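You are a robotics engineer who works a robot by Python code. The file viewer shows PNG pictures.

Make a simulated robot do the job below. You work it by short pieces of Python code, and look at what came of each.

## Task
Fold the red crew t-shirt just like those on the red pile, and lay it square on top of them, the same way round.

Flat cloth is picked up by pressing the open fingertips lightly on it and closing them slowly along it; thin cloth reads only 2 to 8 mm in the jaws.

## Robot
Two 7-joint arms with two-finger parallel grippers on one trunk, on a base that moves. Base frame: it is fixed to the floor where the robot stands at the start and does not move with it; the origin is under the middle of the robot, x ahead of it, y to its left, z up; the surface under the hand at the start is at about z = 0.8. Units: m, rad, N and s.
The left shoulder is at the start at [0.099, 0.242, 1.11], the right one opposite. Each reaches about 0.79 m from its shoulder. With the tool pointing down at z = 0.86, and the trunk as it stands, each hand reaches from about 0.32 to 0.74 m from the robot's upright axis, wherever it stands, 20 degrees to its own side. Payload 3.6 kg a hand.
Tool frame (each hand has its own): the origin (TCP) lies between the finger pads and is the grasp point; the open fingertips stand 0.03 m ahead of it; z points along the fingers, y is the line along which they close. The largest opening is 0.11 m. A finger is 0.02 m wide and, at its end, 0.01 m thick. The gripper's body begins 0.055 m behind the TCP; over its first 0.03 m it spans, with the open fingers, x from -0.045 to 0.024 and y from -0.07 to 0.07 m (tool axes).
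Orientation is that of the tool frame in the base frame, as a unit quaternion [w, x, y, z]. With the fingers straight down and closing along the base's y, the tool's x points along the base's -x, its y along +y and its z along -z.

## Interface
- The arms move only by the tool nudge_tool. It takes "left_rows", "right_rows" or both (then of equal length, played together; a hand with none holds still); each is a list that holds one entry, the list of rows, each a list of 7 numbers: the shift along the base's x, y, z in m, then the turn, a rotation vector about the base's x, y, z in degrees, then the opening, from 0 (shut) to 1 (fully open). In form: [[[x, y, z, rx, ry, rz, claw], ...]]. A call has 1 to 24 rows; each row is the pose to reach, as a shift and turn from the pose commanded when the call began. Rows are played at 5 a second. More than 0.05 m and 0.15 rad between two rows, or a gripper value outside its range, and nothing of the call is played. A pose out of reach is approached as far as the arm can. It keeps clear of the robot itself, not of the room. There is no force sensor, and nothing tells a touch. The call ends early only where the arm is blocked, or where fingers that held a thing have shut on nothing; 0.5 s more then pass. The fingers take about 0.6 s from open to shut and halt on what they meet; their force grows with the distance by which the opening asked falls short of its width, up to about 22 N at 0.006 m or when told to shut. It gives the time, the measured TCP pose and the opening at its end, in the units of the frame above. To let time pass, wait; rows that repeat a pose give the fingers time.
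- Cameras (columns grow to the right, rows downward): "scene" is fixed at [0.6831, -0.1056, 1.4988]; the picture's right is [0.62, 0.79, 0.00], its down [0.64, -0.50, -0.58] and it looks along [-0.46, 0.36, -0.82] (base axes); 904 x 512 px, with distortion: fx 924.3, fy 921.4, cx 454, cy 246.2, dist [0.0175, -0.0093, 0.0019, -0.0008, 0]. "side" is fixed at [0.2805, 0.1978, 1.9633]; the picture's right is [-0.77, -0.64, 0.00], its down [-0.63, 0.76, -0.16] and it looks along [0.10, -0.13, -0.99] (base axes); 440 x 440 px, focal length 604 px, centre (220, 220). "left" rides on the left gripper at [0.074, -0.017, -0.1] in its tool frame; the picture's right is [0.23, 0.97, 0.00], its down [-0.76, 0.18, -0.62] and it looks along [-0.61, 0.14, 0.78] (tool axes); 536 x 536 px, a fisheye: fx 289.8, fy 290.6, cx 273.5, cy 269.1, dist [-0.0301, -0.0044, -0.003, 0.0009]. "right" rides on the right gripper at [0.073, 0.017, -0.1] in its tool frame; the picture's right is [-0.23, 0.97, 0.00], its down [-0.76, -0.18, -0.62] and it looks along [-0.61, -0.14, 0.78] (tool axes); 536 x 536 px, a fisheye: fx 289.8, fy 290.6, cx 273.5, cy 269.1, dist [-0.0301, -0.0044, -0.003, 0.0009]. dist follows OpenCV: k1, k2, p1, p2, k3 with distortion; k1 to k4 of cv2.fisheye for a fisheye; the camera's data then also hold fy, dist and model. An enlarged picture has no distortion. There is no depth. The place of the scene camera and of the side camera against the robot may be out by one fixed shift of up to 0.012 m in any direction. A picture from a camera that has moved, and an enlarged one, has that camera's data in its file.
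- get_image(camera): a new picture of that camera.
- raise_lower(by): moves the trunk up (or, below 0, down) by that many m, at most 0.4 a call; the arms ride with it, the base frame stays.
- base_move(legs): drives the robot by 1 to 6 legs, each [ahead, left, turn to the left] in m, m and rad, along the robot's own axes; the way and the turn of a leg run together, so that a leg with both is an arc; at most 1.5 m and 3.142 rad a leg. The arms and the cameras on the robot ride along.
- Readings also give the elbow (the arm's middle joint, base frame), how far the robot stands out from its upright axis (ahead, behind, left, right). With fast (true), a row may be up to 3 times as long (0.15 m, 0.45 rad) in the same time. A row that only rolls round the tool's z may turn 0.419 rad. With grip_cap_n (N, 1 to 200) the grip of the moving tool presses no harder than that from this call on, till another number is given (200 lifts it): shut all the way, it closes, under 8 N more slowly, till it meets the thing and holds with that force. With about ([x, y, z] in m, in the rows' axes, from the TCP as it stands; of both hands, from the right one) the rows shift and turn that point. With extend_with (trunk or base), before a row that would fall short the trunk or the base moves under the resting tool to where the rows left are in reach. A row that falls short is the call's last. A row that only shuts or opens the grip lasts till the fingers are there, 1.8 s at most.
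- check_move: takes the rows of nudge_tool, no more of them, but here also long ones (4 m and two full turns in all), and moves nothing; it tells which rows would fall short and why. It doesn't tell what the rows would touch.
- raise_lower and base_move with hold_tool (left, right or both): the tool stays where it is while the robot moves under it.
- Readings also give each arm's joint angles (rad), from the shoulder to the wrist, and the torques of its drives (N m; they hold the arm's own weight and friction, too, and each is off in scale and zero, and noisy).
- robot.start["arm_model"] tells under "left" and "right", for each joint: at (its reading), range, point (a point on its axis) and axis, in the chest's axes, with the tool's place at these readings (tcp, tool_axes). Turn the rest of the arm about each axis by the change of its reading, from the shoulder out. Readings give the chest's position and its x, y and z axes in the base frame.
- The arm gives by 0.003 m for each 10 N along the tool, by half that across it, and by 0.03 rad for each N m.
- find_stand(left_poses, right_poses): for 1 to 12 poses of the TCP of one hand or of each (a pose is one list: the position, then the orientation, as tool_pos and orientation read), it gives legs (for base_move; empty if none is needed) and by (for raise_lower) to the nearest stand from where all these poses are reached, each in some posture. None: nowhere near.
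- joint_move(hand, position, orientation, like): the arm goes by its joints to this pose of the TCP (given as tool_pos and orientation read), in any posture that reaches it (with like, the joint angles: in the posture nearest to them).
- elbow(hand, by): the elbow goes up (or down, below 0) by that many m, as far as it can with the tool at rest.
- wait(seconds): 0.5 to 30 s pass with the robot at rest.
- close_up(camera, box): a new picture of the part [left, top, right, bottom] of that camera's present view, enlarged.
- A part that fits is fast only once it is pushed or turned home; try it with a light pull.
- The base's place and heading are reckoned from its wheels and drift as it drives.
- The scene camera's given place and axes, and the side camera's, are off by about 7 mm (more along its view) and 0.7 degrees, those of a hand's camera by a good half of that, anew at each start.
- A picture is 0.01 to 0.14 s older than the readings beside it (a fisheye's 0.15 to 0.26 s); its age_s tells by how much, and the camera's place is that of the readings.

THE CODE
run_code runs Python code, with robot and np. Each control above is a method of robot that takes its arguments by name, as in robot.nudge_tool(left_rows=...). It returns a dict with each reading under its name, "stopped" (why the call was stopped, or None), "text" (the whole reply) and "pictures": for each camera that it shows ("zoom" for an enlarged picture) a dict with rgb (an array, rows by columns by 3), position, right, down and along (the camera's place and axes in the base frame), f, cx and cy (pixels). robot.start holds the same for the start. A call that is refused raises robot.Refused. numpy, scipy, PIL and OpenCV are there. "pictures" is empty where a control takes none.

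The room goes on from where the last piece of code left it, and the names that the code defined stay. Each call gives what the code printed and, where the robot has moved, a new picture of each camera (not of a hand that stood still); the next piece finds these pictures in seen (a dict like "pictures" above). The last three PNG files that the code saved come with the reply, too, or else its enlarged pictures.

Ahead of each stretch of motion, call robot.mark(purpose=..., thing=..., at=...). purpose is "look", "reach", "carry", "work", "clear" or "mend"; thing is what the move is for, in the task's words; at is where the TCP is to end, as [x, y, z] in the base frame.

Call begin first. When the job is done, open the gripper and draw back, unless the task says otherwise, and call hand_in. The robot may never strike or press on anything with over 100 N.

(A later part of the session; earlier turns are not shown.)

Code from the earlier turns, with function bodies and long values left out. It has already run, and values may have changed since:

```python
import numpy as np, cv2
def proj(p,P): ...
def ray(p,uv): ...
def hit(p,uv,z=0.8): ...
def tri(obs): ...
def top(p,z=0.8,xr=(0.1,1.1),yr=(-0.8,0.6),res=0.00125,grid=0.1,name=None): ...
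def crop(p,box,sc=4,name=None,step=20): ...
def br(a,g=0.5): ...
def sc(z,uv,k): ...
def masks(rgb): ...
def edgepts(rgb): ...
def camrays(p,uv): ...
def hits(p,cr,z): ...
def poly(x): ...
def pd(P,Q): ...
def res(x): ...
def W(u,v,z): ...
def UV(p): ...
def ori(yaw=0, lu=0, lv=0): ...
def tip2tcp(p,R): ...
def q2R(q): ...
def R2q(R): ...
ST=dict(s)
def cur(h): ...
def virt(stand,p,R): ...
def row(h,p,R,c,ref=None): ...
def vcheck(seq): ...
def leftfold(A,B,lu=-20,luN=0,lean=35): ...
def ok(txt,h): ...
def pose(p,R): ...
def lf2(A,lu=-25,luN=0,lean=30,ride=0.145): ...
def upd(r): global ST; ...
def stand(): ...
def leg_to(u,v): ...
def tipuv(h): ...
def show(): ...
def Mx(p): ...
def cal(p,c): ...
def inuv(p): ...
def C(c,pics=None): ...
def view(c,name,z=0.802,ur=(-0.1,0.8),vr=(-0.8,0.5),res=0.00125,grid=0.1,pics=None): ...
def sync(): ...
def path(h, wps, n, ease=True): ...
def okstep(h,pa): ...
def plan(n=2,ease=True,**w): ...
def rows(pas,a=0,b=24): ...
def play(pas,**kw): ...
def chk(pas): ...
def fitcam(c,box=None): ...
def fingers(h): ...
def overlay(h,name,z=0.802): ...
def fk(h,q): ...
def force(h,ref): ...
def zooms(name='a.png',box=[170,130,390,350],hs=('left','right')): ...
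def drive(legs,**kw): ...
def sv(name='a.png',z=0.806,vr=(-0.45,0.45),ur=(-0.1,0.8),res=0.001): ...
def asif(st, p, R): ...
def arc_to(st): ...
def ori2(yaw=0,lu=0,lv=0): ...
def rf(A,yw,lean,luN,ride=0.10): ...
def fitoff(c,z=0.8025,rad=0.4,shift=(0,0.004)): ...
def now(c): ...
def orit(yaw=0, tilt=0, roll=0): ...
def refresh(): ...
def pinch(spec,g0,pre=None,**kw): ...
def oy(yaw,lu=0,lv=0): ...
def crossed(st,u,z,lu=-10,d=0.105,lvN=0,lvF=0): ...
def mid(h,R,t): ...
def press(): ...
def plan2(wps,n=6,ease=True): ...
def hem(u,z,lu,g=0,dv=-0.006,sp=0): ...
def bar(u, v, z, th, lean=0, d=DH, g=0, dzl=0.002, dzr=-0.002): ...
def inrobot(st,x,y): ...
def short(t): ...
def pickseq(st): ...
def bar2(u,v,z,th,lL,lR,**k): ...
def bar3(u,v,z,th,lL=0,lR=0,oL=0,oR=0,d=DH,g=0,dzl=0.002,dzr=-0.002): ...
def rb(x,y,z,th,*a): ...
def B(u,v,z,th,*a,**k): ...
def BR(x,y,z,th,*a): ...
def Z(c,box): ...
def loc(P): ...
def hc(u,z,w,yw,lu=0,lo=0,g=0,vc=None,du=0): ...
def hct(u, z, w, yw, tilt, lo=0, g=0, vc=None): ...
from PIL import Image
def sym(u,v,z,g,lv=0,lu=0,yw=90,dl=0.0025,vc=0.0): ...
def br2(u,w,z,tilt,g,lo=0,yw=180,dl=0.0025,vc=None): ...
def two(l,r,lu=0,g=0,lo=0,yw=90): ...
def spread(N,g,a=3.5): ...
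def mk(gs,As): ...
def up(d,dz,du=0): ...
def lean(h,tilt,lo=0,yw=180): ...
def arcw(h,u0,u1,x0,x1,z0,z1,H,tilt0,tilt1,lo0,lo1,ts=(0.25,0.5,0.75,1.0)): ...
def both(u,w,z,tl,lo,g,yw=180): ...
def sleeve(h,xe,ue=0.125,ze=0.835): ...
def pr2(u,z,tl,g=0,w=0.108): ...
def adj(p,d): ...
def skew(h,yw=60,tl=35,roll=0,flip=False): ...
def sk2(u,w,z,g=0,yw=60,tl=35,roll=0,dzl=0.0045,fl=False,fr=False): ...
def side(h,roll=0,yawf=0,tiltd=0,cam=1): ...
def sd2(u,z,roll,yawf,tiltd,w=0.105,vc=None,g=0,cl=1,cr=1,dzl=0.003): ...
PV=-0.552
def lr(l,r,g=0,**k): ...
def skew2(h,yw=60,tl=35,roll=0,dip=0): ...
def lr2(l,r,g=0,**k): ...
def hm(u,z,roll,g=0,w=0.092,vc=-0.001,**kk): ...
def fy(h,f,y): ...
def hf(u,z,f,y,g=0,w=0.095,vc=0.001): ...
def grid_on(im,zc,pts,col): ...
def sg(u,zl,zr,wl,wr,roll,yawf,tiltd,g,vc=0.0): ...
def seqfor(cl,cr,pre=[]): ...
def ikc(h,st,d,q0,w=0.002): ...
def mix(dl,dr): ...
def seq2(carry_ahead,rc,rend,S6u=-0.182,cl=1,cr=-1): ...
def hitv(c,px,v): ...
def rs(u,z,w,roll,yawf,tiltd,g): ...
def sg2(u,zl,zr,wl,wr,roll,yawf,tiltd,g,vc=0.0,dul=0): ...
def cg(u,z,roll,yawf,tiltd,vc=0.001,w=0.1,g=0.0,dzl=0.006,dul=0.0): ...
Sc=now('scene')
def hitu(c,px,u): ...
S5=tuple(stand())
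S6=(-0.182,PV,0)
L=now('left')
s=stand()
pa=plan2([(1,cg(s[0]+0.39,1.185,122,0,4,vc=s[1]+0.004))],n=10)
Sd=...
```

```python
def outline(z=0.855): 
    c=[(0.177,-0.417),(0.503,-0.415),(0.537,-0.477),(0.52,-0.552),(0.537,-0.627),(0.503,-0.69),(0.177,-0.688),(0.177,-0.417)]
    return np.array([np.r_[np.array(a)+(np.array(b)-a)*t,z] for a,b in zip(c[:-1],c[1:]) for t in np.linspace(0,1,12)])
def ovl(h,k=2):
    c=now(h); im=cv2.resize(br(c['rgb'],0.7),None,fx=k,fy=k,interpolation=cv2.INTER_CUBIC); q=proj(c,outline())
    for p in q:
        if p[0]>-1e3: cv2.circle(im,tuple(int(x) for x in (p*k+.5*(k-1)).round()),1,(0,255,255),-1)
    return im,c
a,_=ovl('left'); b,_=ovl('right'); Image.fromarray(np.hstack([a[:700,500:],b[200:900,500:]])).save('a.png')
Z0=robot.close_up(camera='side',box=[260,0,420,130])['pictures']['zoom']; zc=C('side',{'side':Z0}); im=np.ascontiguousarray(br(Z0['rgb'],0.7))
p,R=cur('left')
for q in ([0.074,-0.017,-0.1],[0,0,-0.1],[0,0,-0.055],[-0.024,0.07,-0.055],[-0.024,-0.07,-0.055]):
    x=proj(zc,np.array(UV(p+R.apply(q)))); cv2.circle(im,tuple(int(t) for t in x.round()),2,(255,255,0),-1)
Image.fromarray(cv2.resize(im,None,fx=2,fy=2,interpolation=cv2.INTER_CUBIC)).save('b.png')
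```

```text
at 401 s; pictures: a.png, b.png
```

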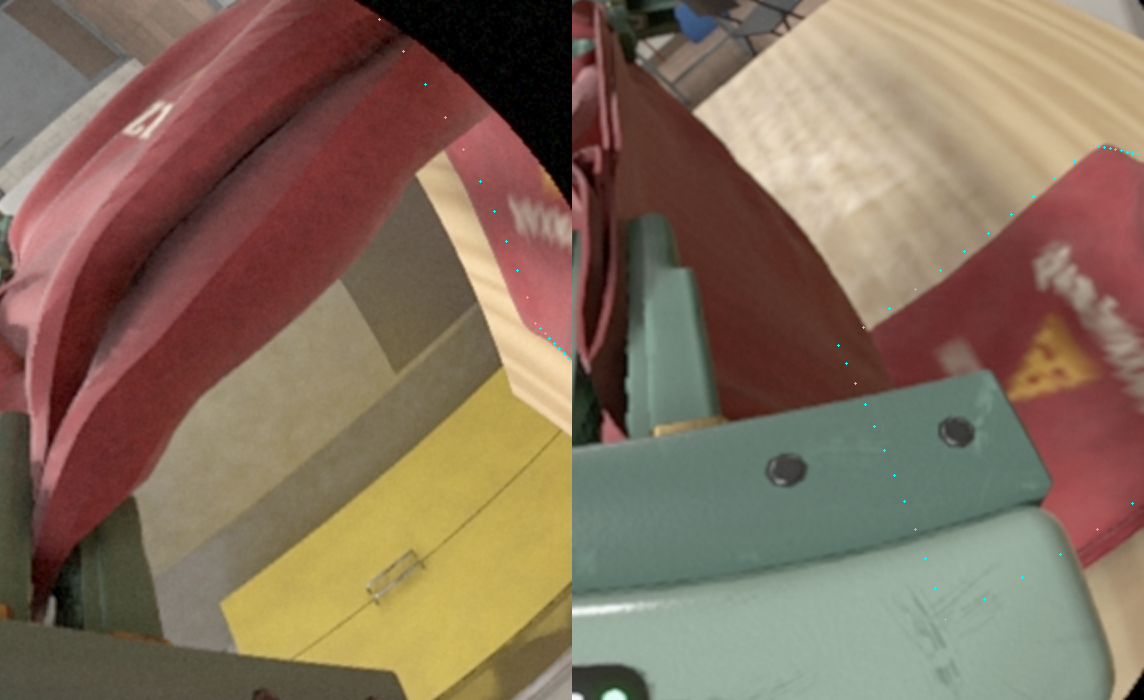

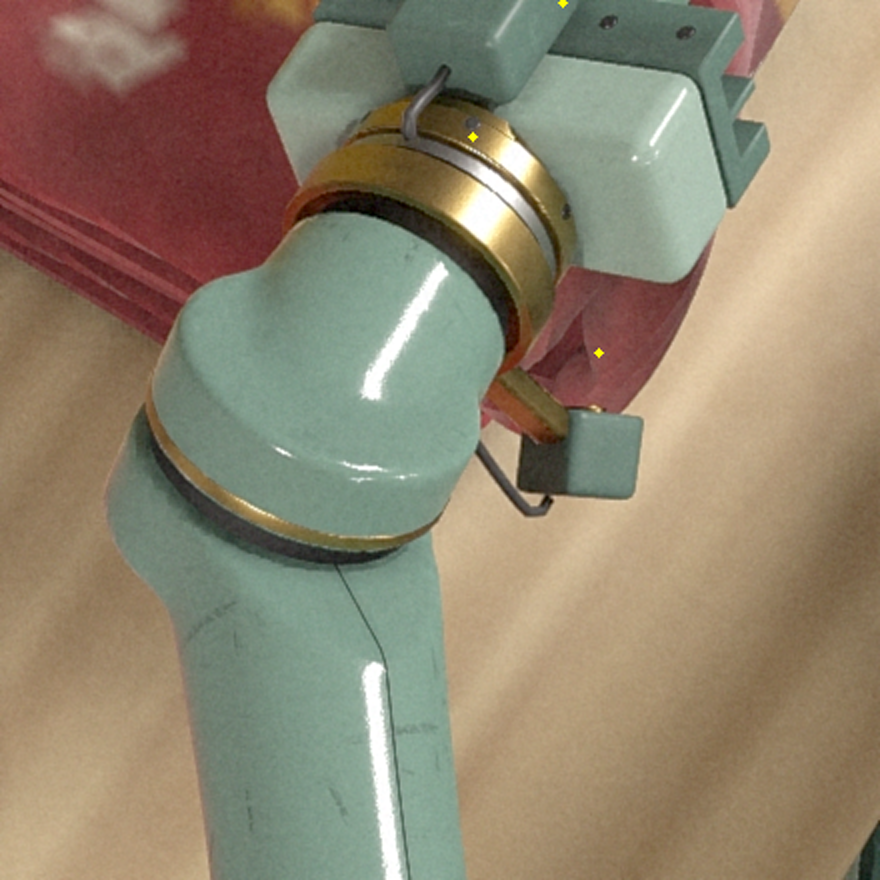

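```python
L=now('left'); Rr=now('right')
for z in (0.85,0.857):
    print(z)
    for nm,c,p in (('L sh corner',Rr,(515.5,173)),('left edge',Rr,(401.5,264)),('left edge',Rr,(464,216)),('right edge',Rr,(506.5,378)),('right edge',Rr,(535,358)),('right edge',L,(474,75)),('R sh corner',L,(512.5,161))):
        print('  ',nm,hit(c,p,z).round(3))
ZR=robot.close_up(camera='right',box=[380,150,536,400])['pictures']['zoom']; zc=C('right',{'right':ZR})
top(zc,z=0.855,xr=(0.15,0.6),yr=(-0.76,-0.36),res=0.0006,grid=0.05,name='a.png')
ZL=robot.close_up(camera='left',box=[440,40,536,220])['pictures']['zoom']; zc=C('left',{'left':ZL})
top(zc,z=0.855,xr=(0.15,0.6),yr=(-0.76,-0.36),res=0.0006,grid=0.05,name='b.png');
```

```text
0.85
   L sh corner [ 0.512 -0.421  0.85 ]
   left edge [ 0.215 -0.423  0.85 ]
   left edge [ 0.365 -0.42   0.85 ]
   right edge [ 0.281 -0.699  0.85 ]
   right edge [ 0.329 -0.701  0.85 ]
   right edge [ 0.332 -0.718  0.85 ]
   R sh corner [ 0.515 -0.713  0.85 ]
0.857
   L sh corner [ 0.508 -0.427  0.857]
   left edge [ 0.216 -0.429  0.857]
   left edge [ 0.363 -0.427  0.857]
   right edge [ 0.281 -0.701  0.857]
   right edge [ 0.328 -0.702  0.857]
   right edge [ 0.328 -0.708  0.857]
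   R sh corner [ 0.507 -0.704  0.857]
at 401 s; pictures: a.png, b.png
```

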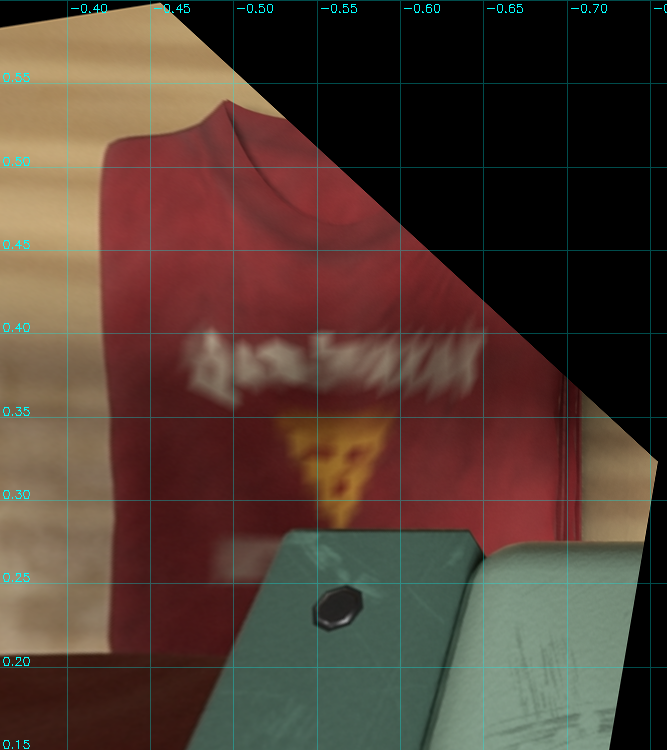

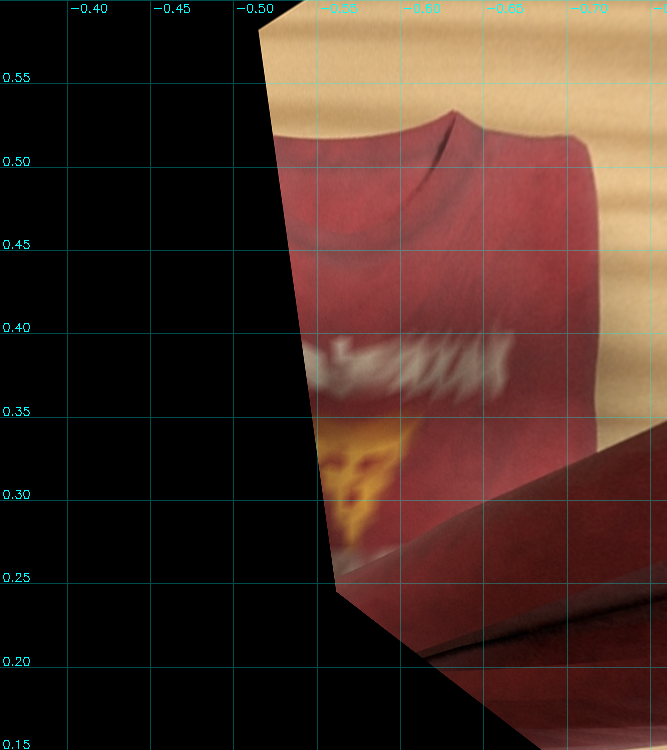

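```python
HV=-0.562
st=tuple(stand())
for rend,ue in ((165,0.479),(160,0.479),(165,0.485)):
    seq=[(st,cg(0.23,1.145,125,0,5,vc=HV)),(st,cg(0.30,1.09,140,0,7,vc=HV)),(st,cg(0.38,1.02,153,0,10,vc=HV)),(st,cg(0.44,0.95,rend-2,0,12,vc=HV)),(st,cg(ue,0.875,rend,0,15,vc=HV)),(st,cg(ue,0.89,rend,0,15,vc=HV,w=0.17))]
    print(rend,ue,' | '.join(l[:170] for l in vcheck(seq)['text'].split('\n')))
```

```text
165 0.479 right hand would fall short: row 6 (row 6: joint 3, 7 at its end (1 is at the shoulder); short by 0.023 m and 0.0 rad; the last pose is in reach with the trunk moved by -
160 0.479 right hand would fall short: row 6 (row 6: joint 3, 7 at its end (1 is at the shoulder); short by 0.012 m and 0.0 rad; the last pose is in reach with the trunk moved by -
165 0.485 left hand would fall short: row 6 (row 6: the arm is stretched; short by 0.012 m and 0.0 rad; the last pose is in reach with the trunk moved by -0.1 m; with extend_with t | right hand would fall short: row 6 (row 6: joint 3, 7 at its end (1 is at the shoulder); short by 0.059 m and 0.0 rad; the last pose is in reach with the trunk moved by -
at 401 s; pictures: scene, side
```

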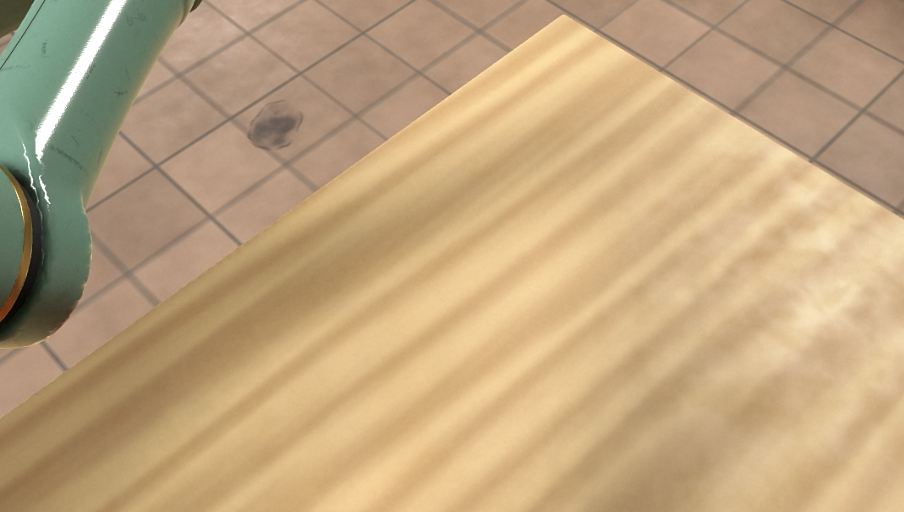

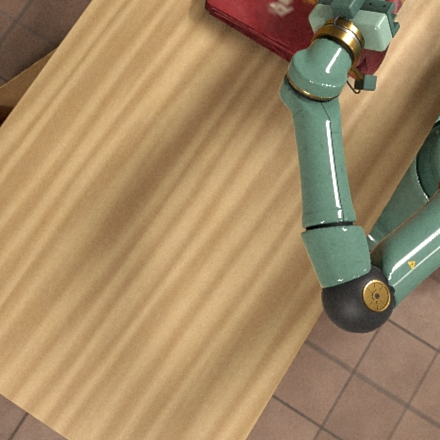

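```python
r=drive([arc_to((-0.168,-0.563,0))]); print(r['stopped']); show()
st=tuple(stand())
seq=[(st,cg(0.23,1.145,125,0,5,vc=HV)),(st,cg(0.38,1.02,153,0,10,vc=HV)),(st,cg(0.44,0.95,163,0,12,vc=HV)),(st,cg(0.482,0.875,165,0,15,vc=HV)),(st,cg(0.48,0.89,165,0,15,vc=HV,w=0.17))]
t=vcheck(seq)['text']; print(t[:400])
pa=plan2([(0.3,cg(0.228,1.147,125,0,5,vc=HV)),(0.62,cg(0.295,1.092,139,0,7,vc=HV)),(1,cg(0.372,1.022,152,0,10,vc=HV))],n=14)
if chk(pa):
    robot.mark(purpose='carry',thing='folded red t-shirt, laid on the red pile',at=list(W(0.48,HV,0.88)))
    play(pa); show()
    refresh()
    Sd=now('side'); top(Sd,z=0.865,xr=(0.0,0.6),yr=(-0.75,-0.2),res=0.0007,grid=0.05,name='b.png')
```

```text
None
stand [-0.174 -0.568 -0.205] t 401.9 chest [0.1232, -0.5006, 1.115]
left tip [ 0.219  -0.4665  1.192 ] open 0.0076 q [2.599, 1.253, -2.122, 2.229, -0.047, 0.785, 2.077] tau [8.43, -4.35, 6.34, -2.8, 0.74, 0.09, 0.01]
right tip [ 0.2167 -0.6676  1.1866] open 0.0083 q [2.71, 1.244, -2.265, 2.251, -2.719, -0.766, 2.395] tau [7.22, -5.58, 4.89, -2.7, 0.58, 0.36, 0.11]
every row is in reach
14 rows: every row is in reach
stand [-0.174 -0.568 -0.205] t 405.5 chest [0.1245, -0.5014, 1.1144]
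left tip [ 0.3723 -0.463   1.0274] open 0.0076 q [2.105, 0.887, -2.164, 1.648, -0.026, 1.03, 2.059] tau [14.36, -0.56, 7.39, -1.84, 0.83, 0.52, 0.03]
right tip [ 0.3726 -0.6622  1.0208] open 0.0083 q [2.178, 0.808, -2.307, 1.641, -2.459, -1.044, 2.487] tau [13.86, -1.3, 5.82, -2.0, 0.55, -0.01, 0.06]
at 406 s; pictures: scene, right, left, side, b.png
```

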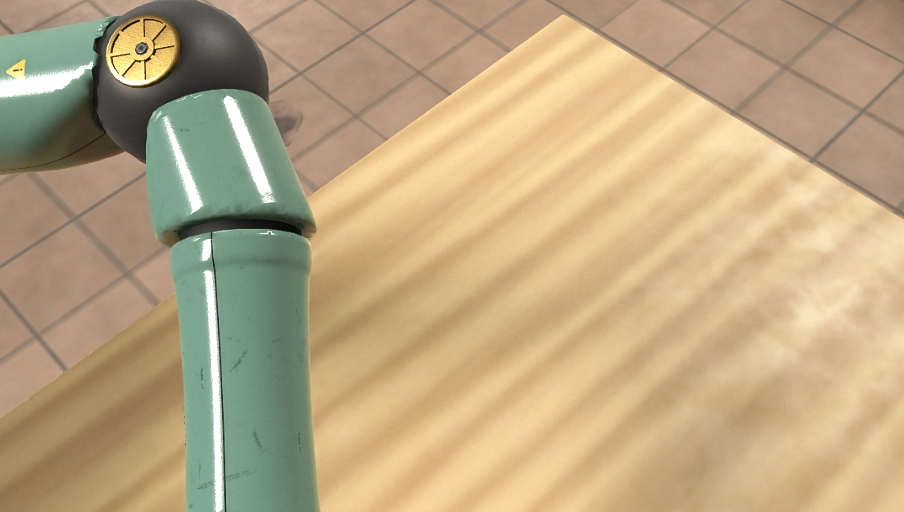

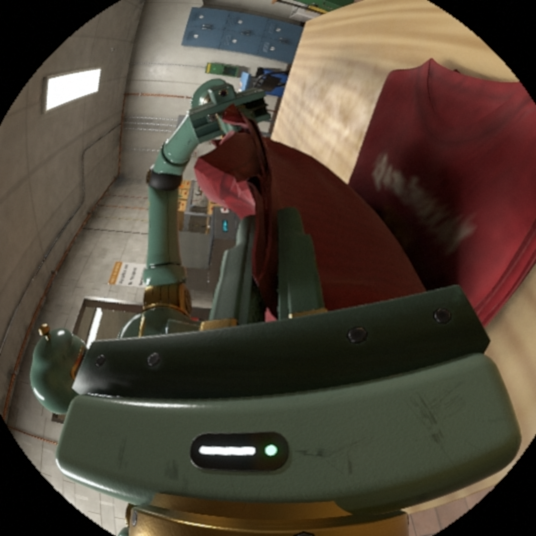

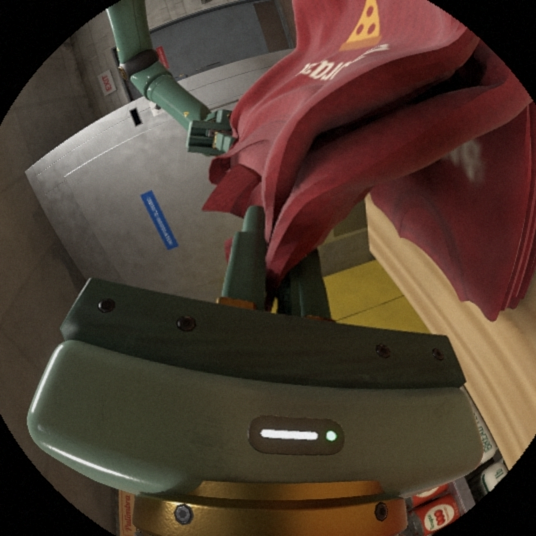

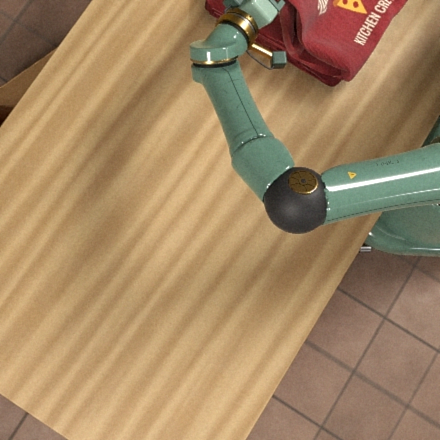

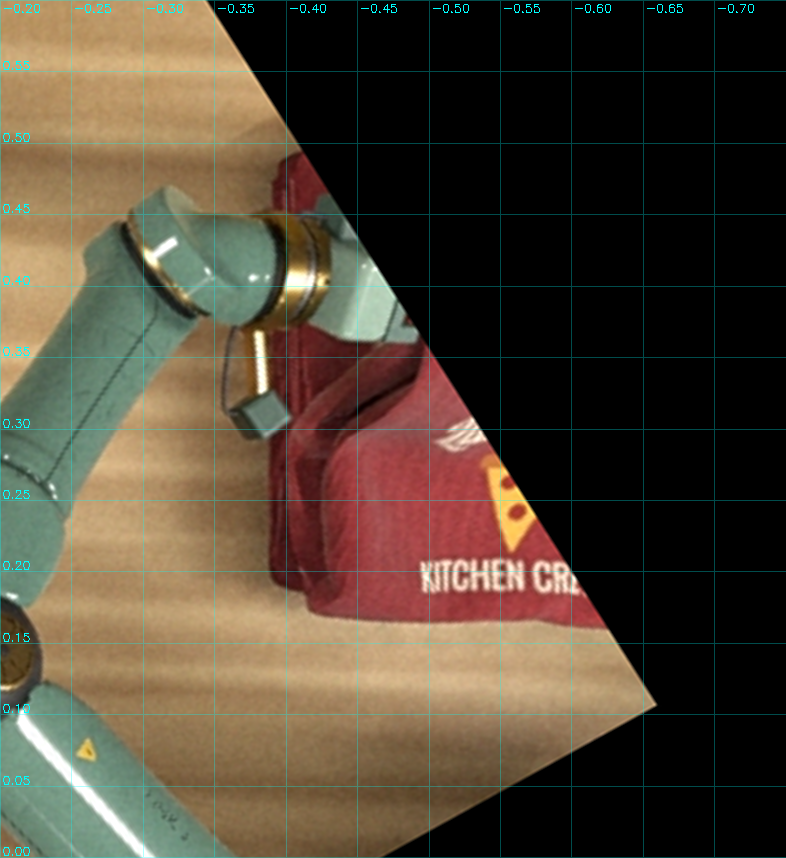

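```python
pa=plan2([(0.5,cg(0.442,0.952,162,0,12,vc=HV)),(1,cg(0.48,0.884,165,0,15,vc=HV))],n=11)
if chk(pa):
    play(pa); show(); print(press())
    refresh()
    Sd=now('side'); top(Sd,z=0.875,xr=(0.0,0.6),yr=(-0.75,-0.2),res=0.0007,grid=0.05,name='b.png')
    zooms('c.png',[130,60,430,360])
```

```text
11 rows: every row is in reach
stand [-0.173 -0.568 -0.205] t 408.5 chest [0.1243, -0.5016, 1.1149]
left tip [ 0.4807 -0.463   0.8901] open 0.0075 q [1.703, 0.443, -2.155, 0.759, -0.134, 1.473, 2.032] tau [17.24, 1.23, 4.28, -3.48, 0.66, 0.66, 0.01]
right tip [ 0.4806 -0.6628  0.8839] open 0.0083 q [1.712, 0.382, -2.265, 0.717, -2.293, -1.504, 2.857] tau [17.86, 1.03, 2.97, -2.98, 0.59, 0.12, 0.01]
{'left': 0.0001, 'right': -0.0001}
at 409 s; pictures: scene, right, left, side, b.png, c.png
```

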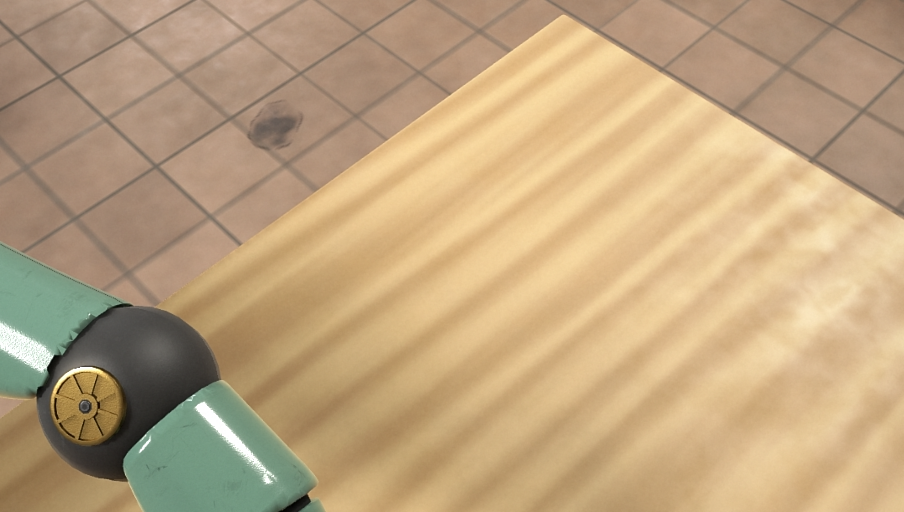

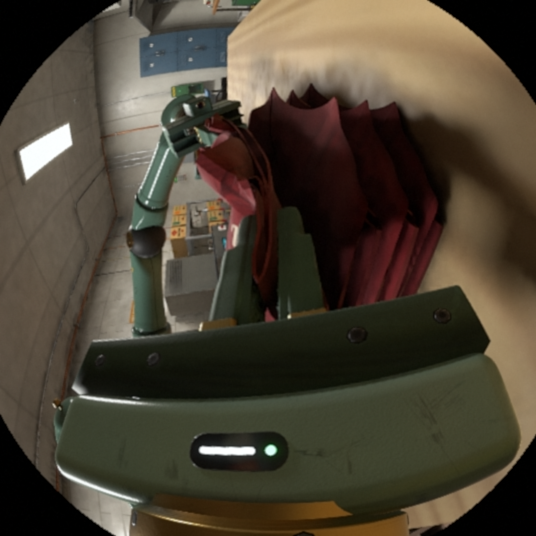

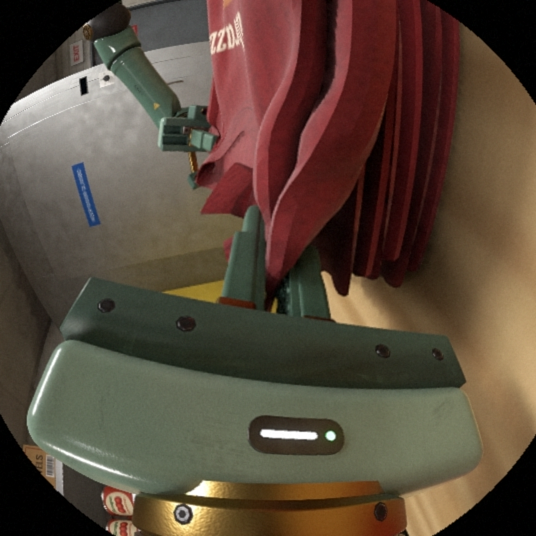

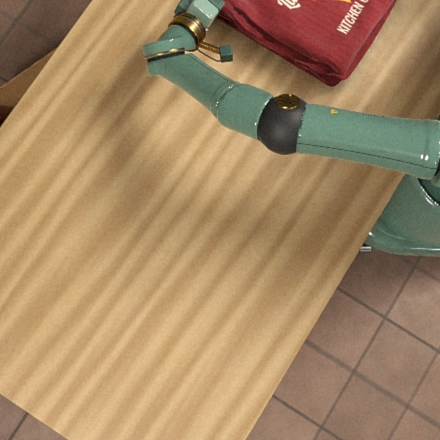

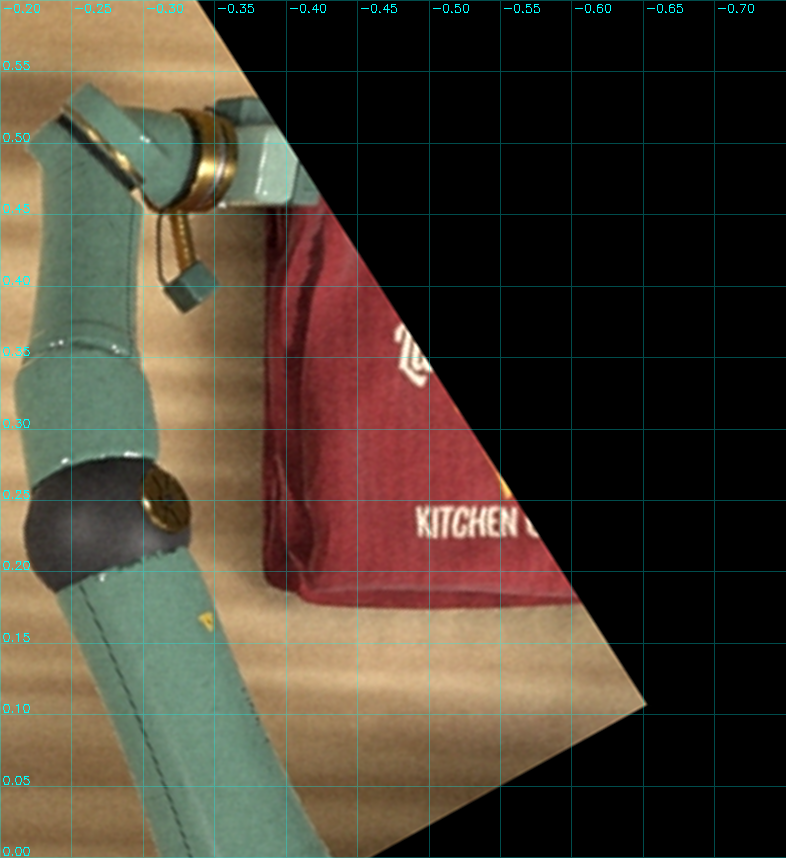

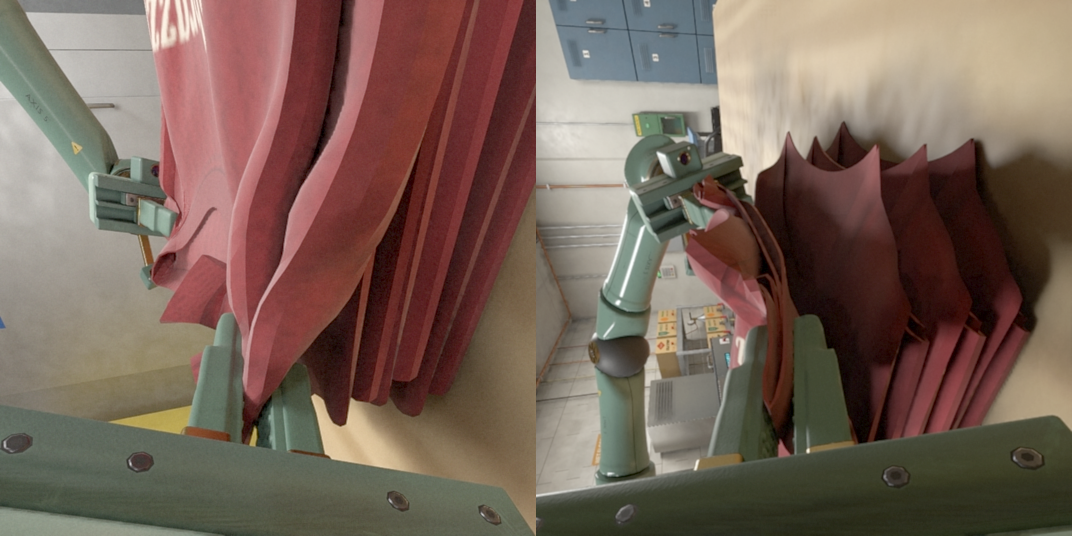

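```python
pa=plan2([(0.6,cg(0.481,0.876,166,0,13,vc=HV+0.002)),(1,cg(0.481,0.880,166,0,13,vc=HV+0.002,g=0.024))],n=4,ease=False)
pb=None
if chk(pa):
    play(pa); print(press())
    robot.mark(purpose='clear',thing='folded red t-shirt',at=list(W(0.475,HV+0.2,0.9)))
    pb=plan2([(1,cg(0.478,0.889,164,0,14,vc=HV+0.002,w=0.172,g=0.026))],n=7)
    if chk(pb): play(pb)
    show(); refresh()
    Sd=now('side'); top(Sd,z=0.875,xr=(0.0,0.6),yr=(-0.75,-0.2),res=0.0007,grid=0.05,name='b.png')
    zooms('c.png',[130,60,430,360])
```

```text
4 rows: every row is in reach
{'left': 0.0005, 'right': -0.0009}
7 rows: every row is in reach
stand [-0.174 -0.568 -0.205] t 413.0 chest [0.1243, -0.5014, 1.1149]
left tip [ 0.4787 -0.3893  0.8946] open 0.0266 q [1.67, 0.506, -2.159, 0.606, -0.248, 1.733, 1.904] tau [17.78, 1.56, 4.01, -3.21, 0.85, 0.71, -0.03]
right tip [ 0.4796 -0.7323  0.8873] open 0.0267 q [1.655, 0.443, -2.22, 0.546, -2.239, -1.761, 2.964] tau [16.79, 0.46, 2.81, -3.27, 0.79, 0.0, 0.06]
at 413 s; pictures: scene, right, left, side, b.png, c.png
```

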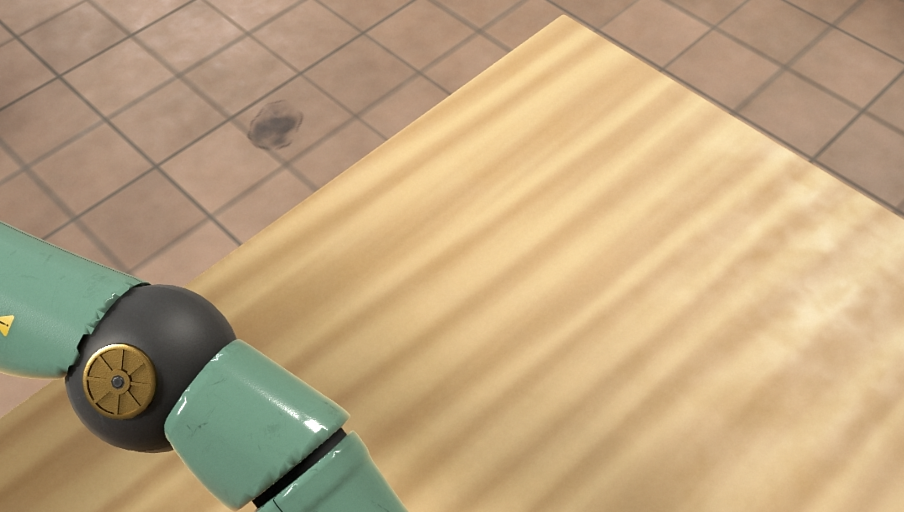

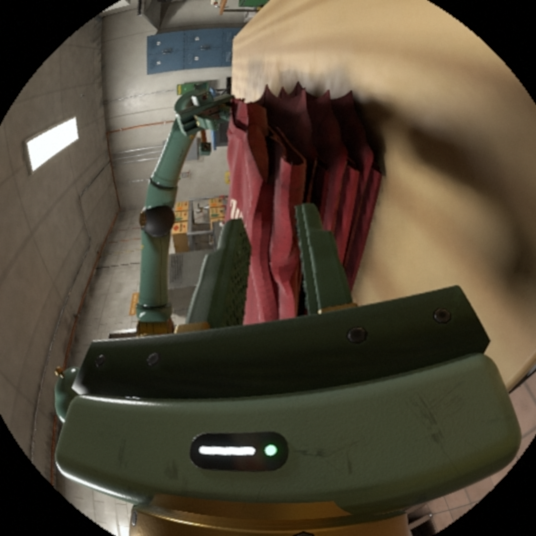

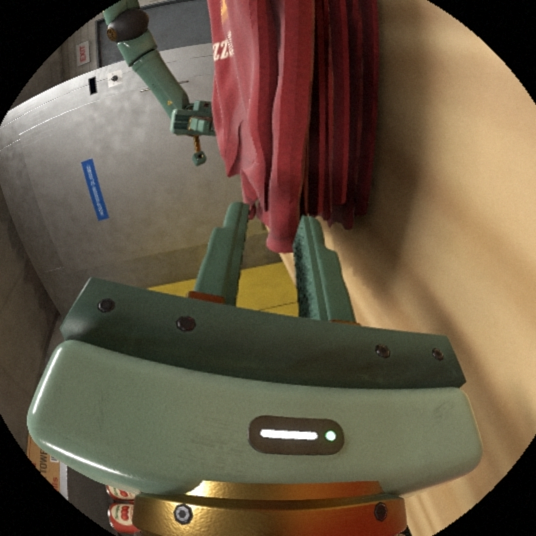

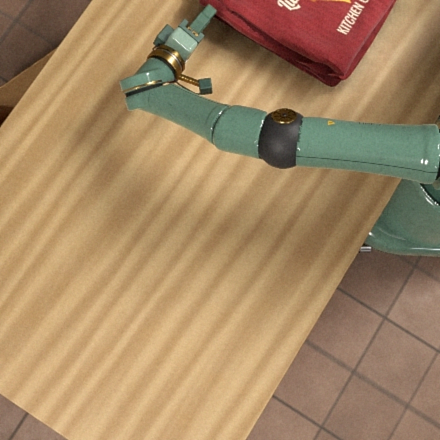

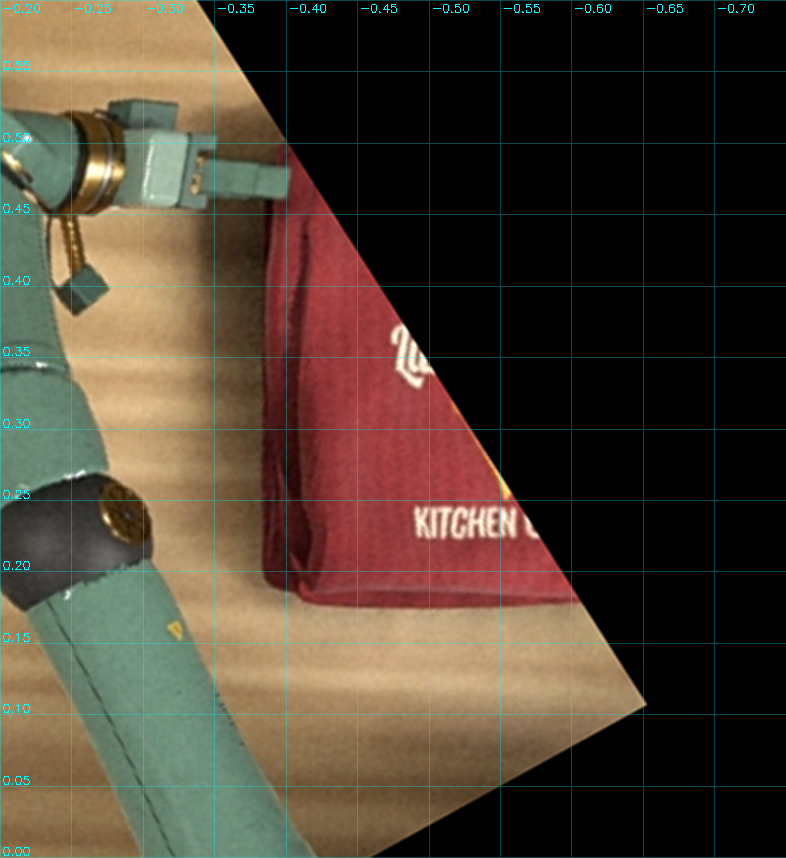

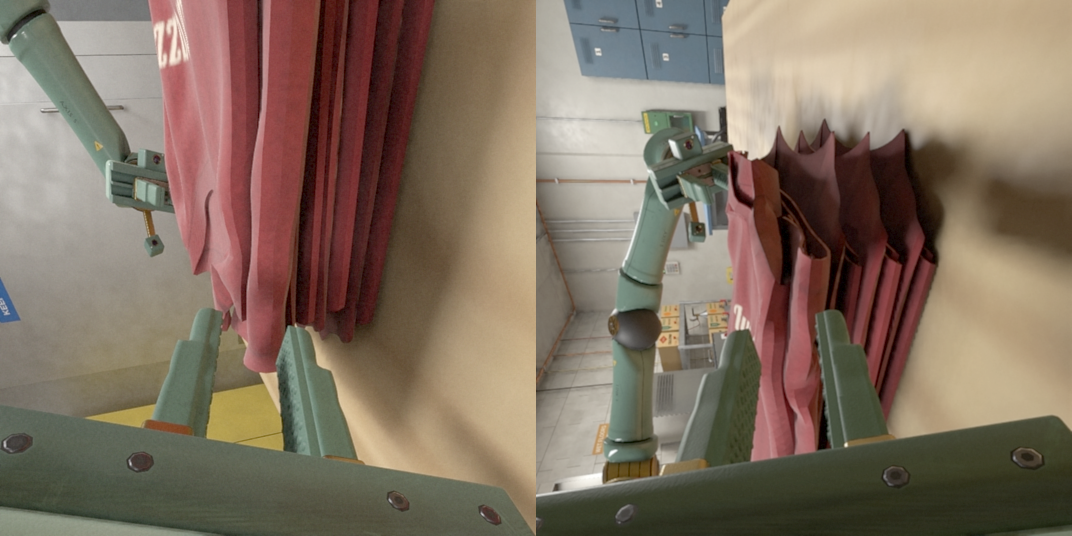

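```python
robot.mark(purpose='clear',thing='folded red t-shirt',at=list(W(0.35,HV-0.2,1.08)))
pa=plan(n=12,left=[(0.3,(0.455,HV+0.19,0.93),side('left',160,3,22,1),0.04),(1,(0.30,HV+0.24,1.03),side('left',150,5,50,1),0.08)],
   right=[(0.3,(0.455,HV-0.185,0.93),side('right',150,3,24,-1),0.04),(1,(0.35,HV-0.17,1.05),side('right',92,0,62,-1),0.08)])
if chk(pa):
    play(pa); show(); refresh()
    Rr=now('right'); top(Rr,z=0.878,xr=(0.1,0.62),yr=(-0.8,-0.33),res=0.0006,grid=0.05,name='a.png')
    Sd=now('side'); top(Sd,z=0.875,xr=(0.0,0.6),yr=(-0.75,-0.2),res=0.0007,grid=0.05,name='b.png')
```

```text
16 rows: right hand would fall short: row 12, 13, 14, 15, 16 (row 12: joint 3, 5 at its end (1 is at the shoulder); short by 0.017 m and 0.105 rad; another posture of the arm reaches the last pose; with extend_with the robot looks for a place from which the rows are in reach)
at 413 s; pictures: scene, side
```

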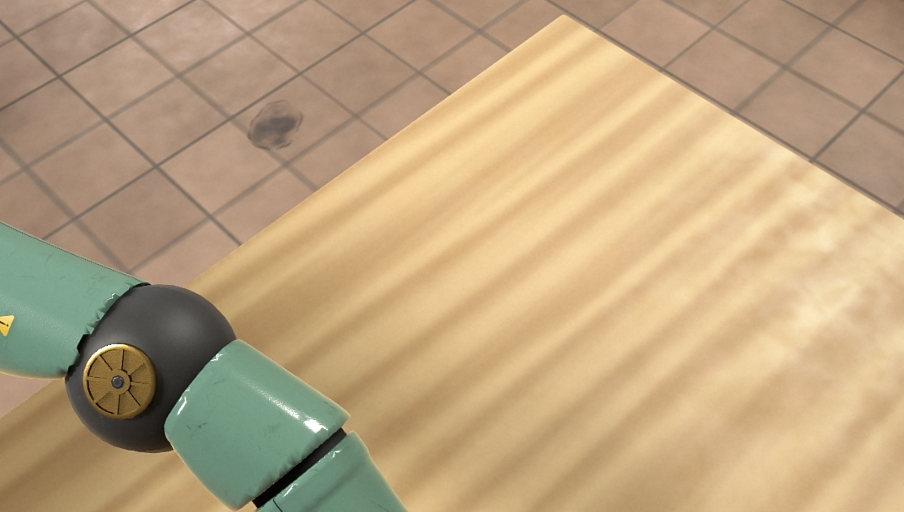

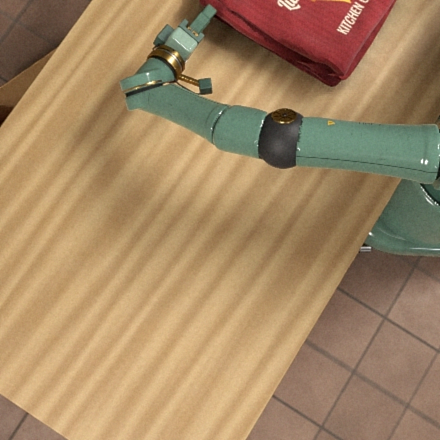

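```python
for tl,yf,u in ((35,0,0.37),(30,0,0.37),(25,0,0.38),(20,-5,0.38)):
    pa=plan(n=12,left=[(0.3,(0.455,HV+0.19,0.93),side('left',160,3,22,1),0.04),(1,(0.30,HV+0.25,1.03),side('left',150,5,45,1),0.08)],
       right=[(0.3,(0.458,HV-0.185,0.93),side('right',150,0,18,-1),0.04),(1,(u,HV-0.19,1.04),side('right',92,yf,tl,-1),0.08)])
    if chk(pa):
        play(pa); show(); refresh()
        Rr=now('right'); top(Rr,z=0.878,xr=(0.1,0.62),yr=(-0.8,-0.33),res=0.0006,grid=0.05,name='a.png')
        Sd=now('side'); top(Sd,z=0.875,xr=(0.0,0.6),yr=(-0.75,-0.2),res=0.0007,grid=0.05,name='b.png')
        break
```

```text
14 rows: every row is in reach
stand [-0.174 -0.568 -0.205] t 416.5 chest [0.1238, -0.5014, 1.1154]
left tip [ 0.3006 -0.313   1.0297] open 0.0805 q [2.531, 1.278, -2.204, 1.883, -1.073, 1.361, 2.724] tau [8.96, -6.39, 7.38, -2.41, 0.67, 0.05, -0.1]
right tip [ 0.3714 -0.753   1.0389] open 0.0805 q [2.517, 0.838, -2.496, 1.585, -2.864, -1.211, 1.92] tau [11.78, -4.05, 5.19, -3.11, 0.59, 0.14, 0.06]
at 417 s; pictures: scene, right, left, side, a.png, b.png
```

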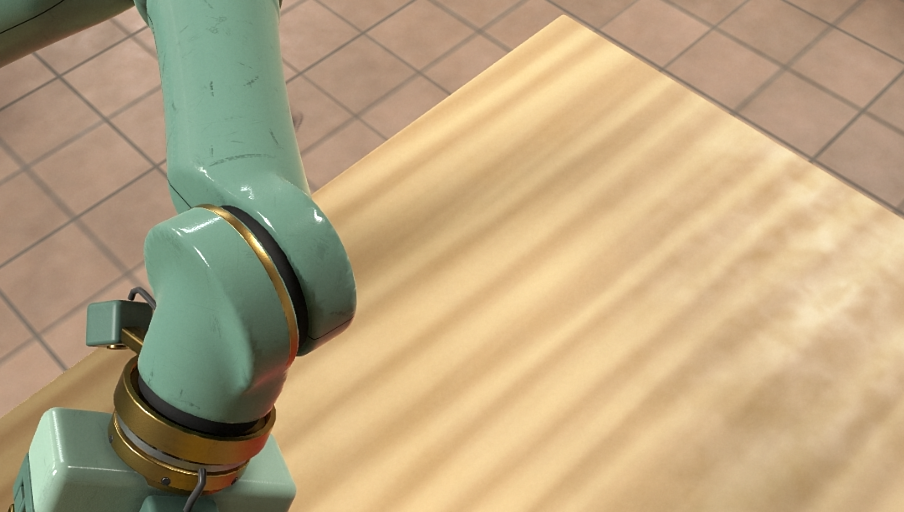

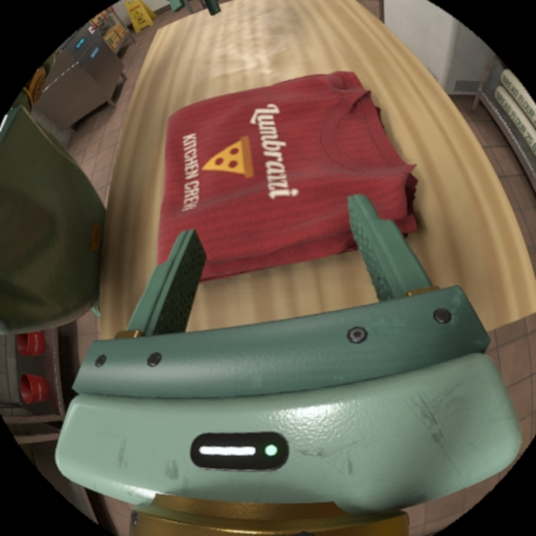

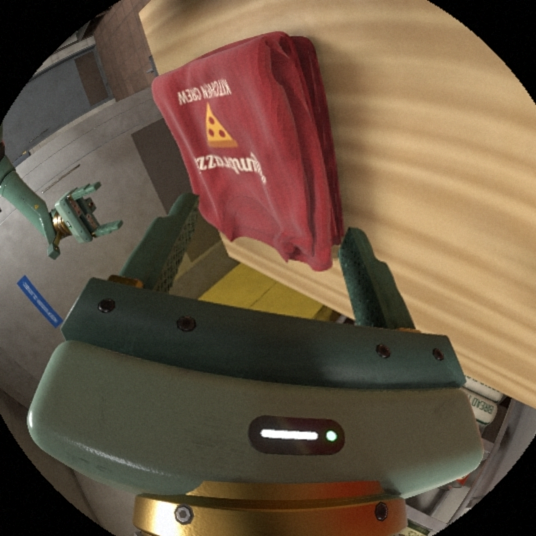

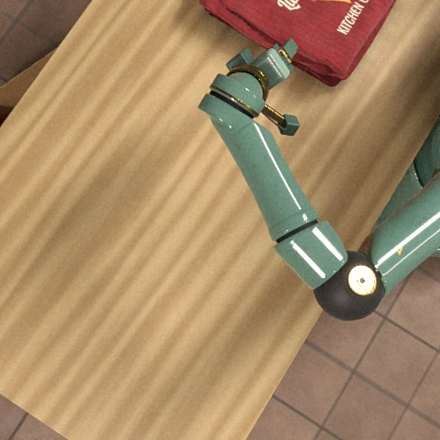

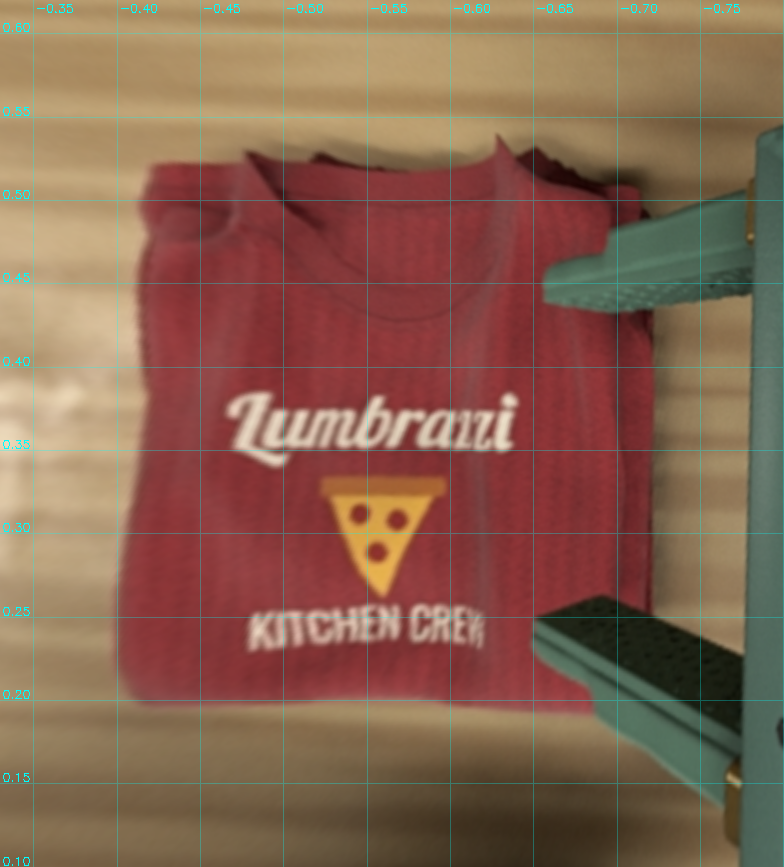

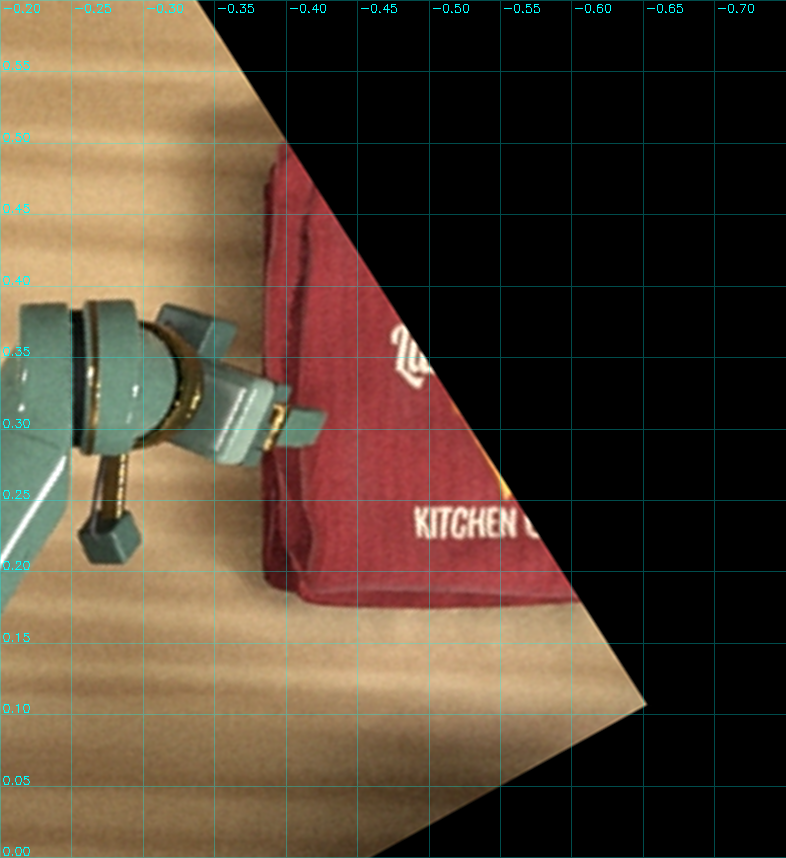

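```python
from PIL import Image
ims=[]
for c in ['scene','side','right']:
    r=robot.get_image(camera=c)
    p=r['pictures'][c]
    Image.fromarray(p['rgb']).save(f'last_{c}.png')
print(r['text'][:1500])
```

```text
taken
at 417 s; pictures: last_scene.png, last_side.png, last_right.png
```

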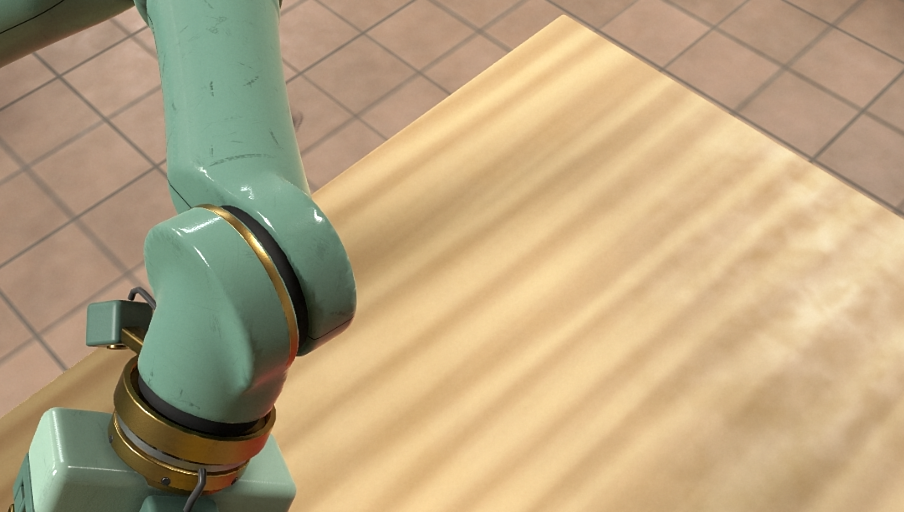

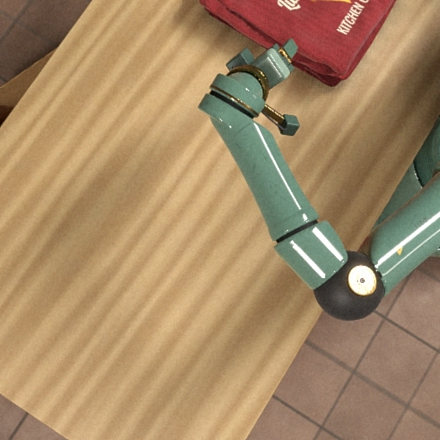

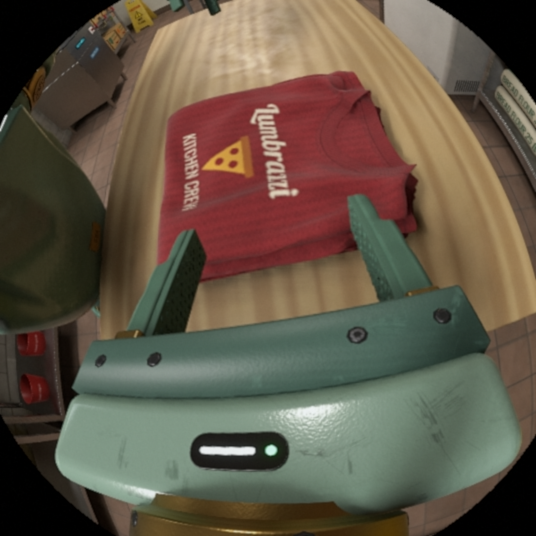

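Request:
hand_in()

```text
Handed in.
```

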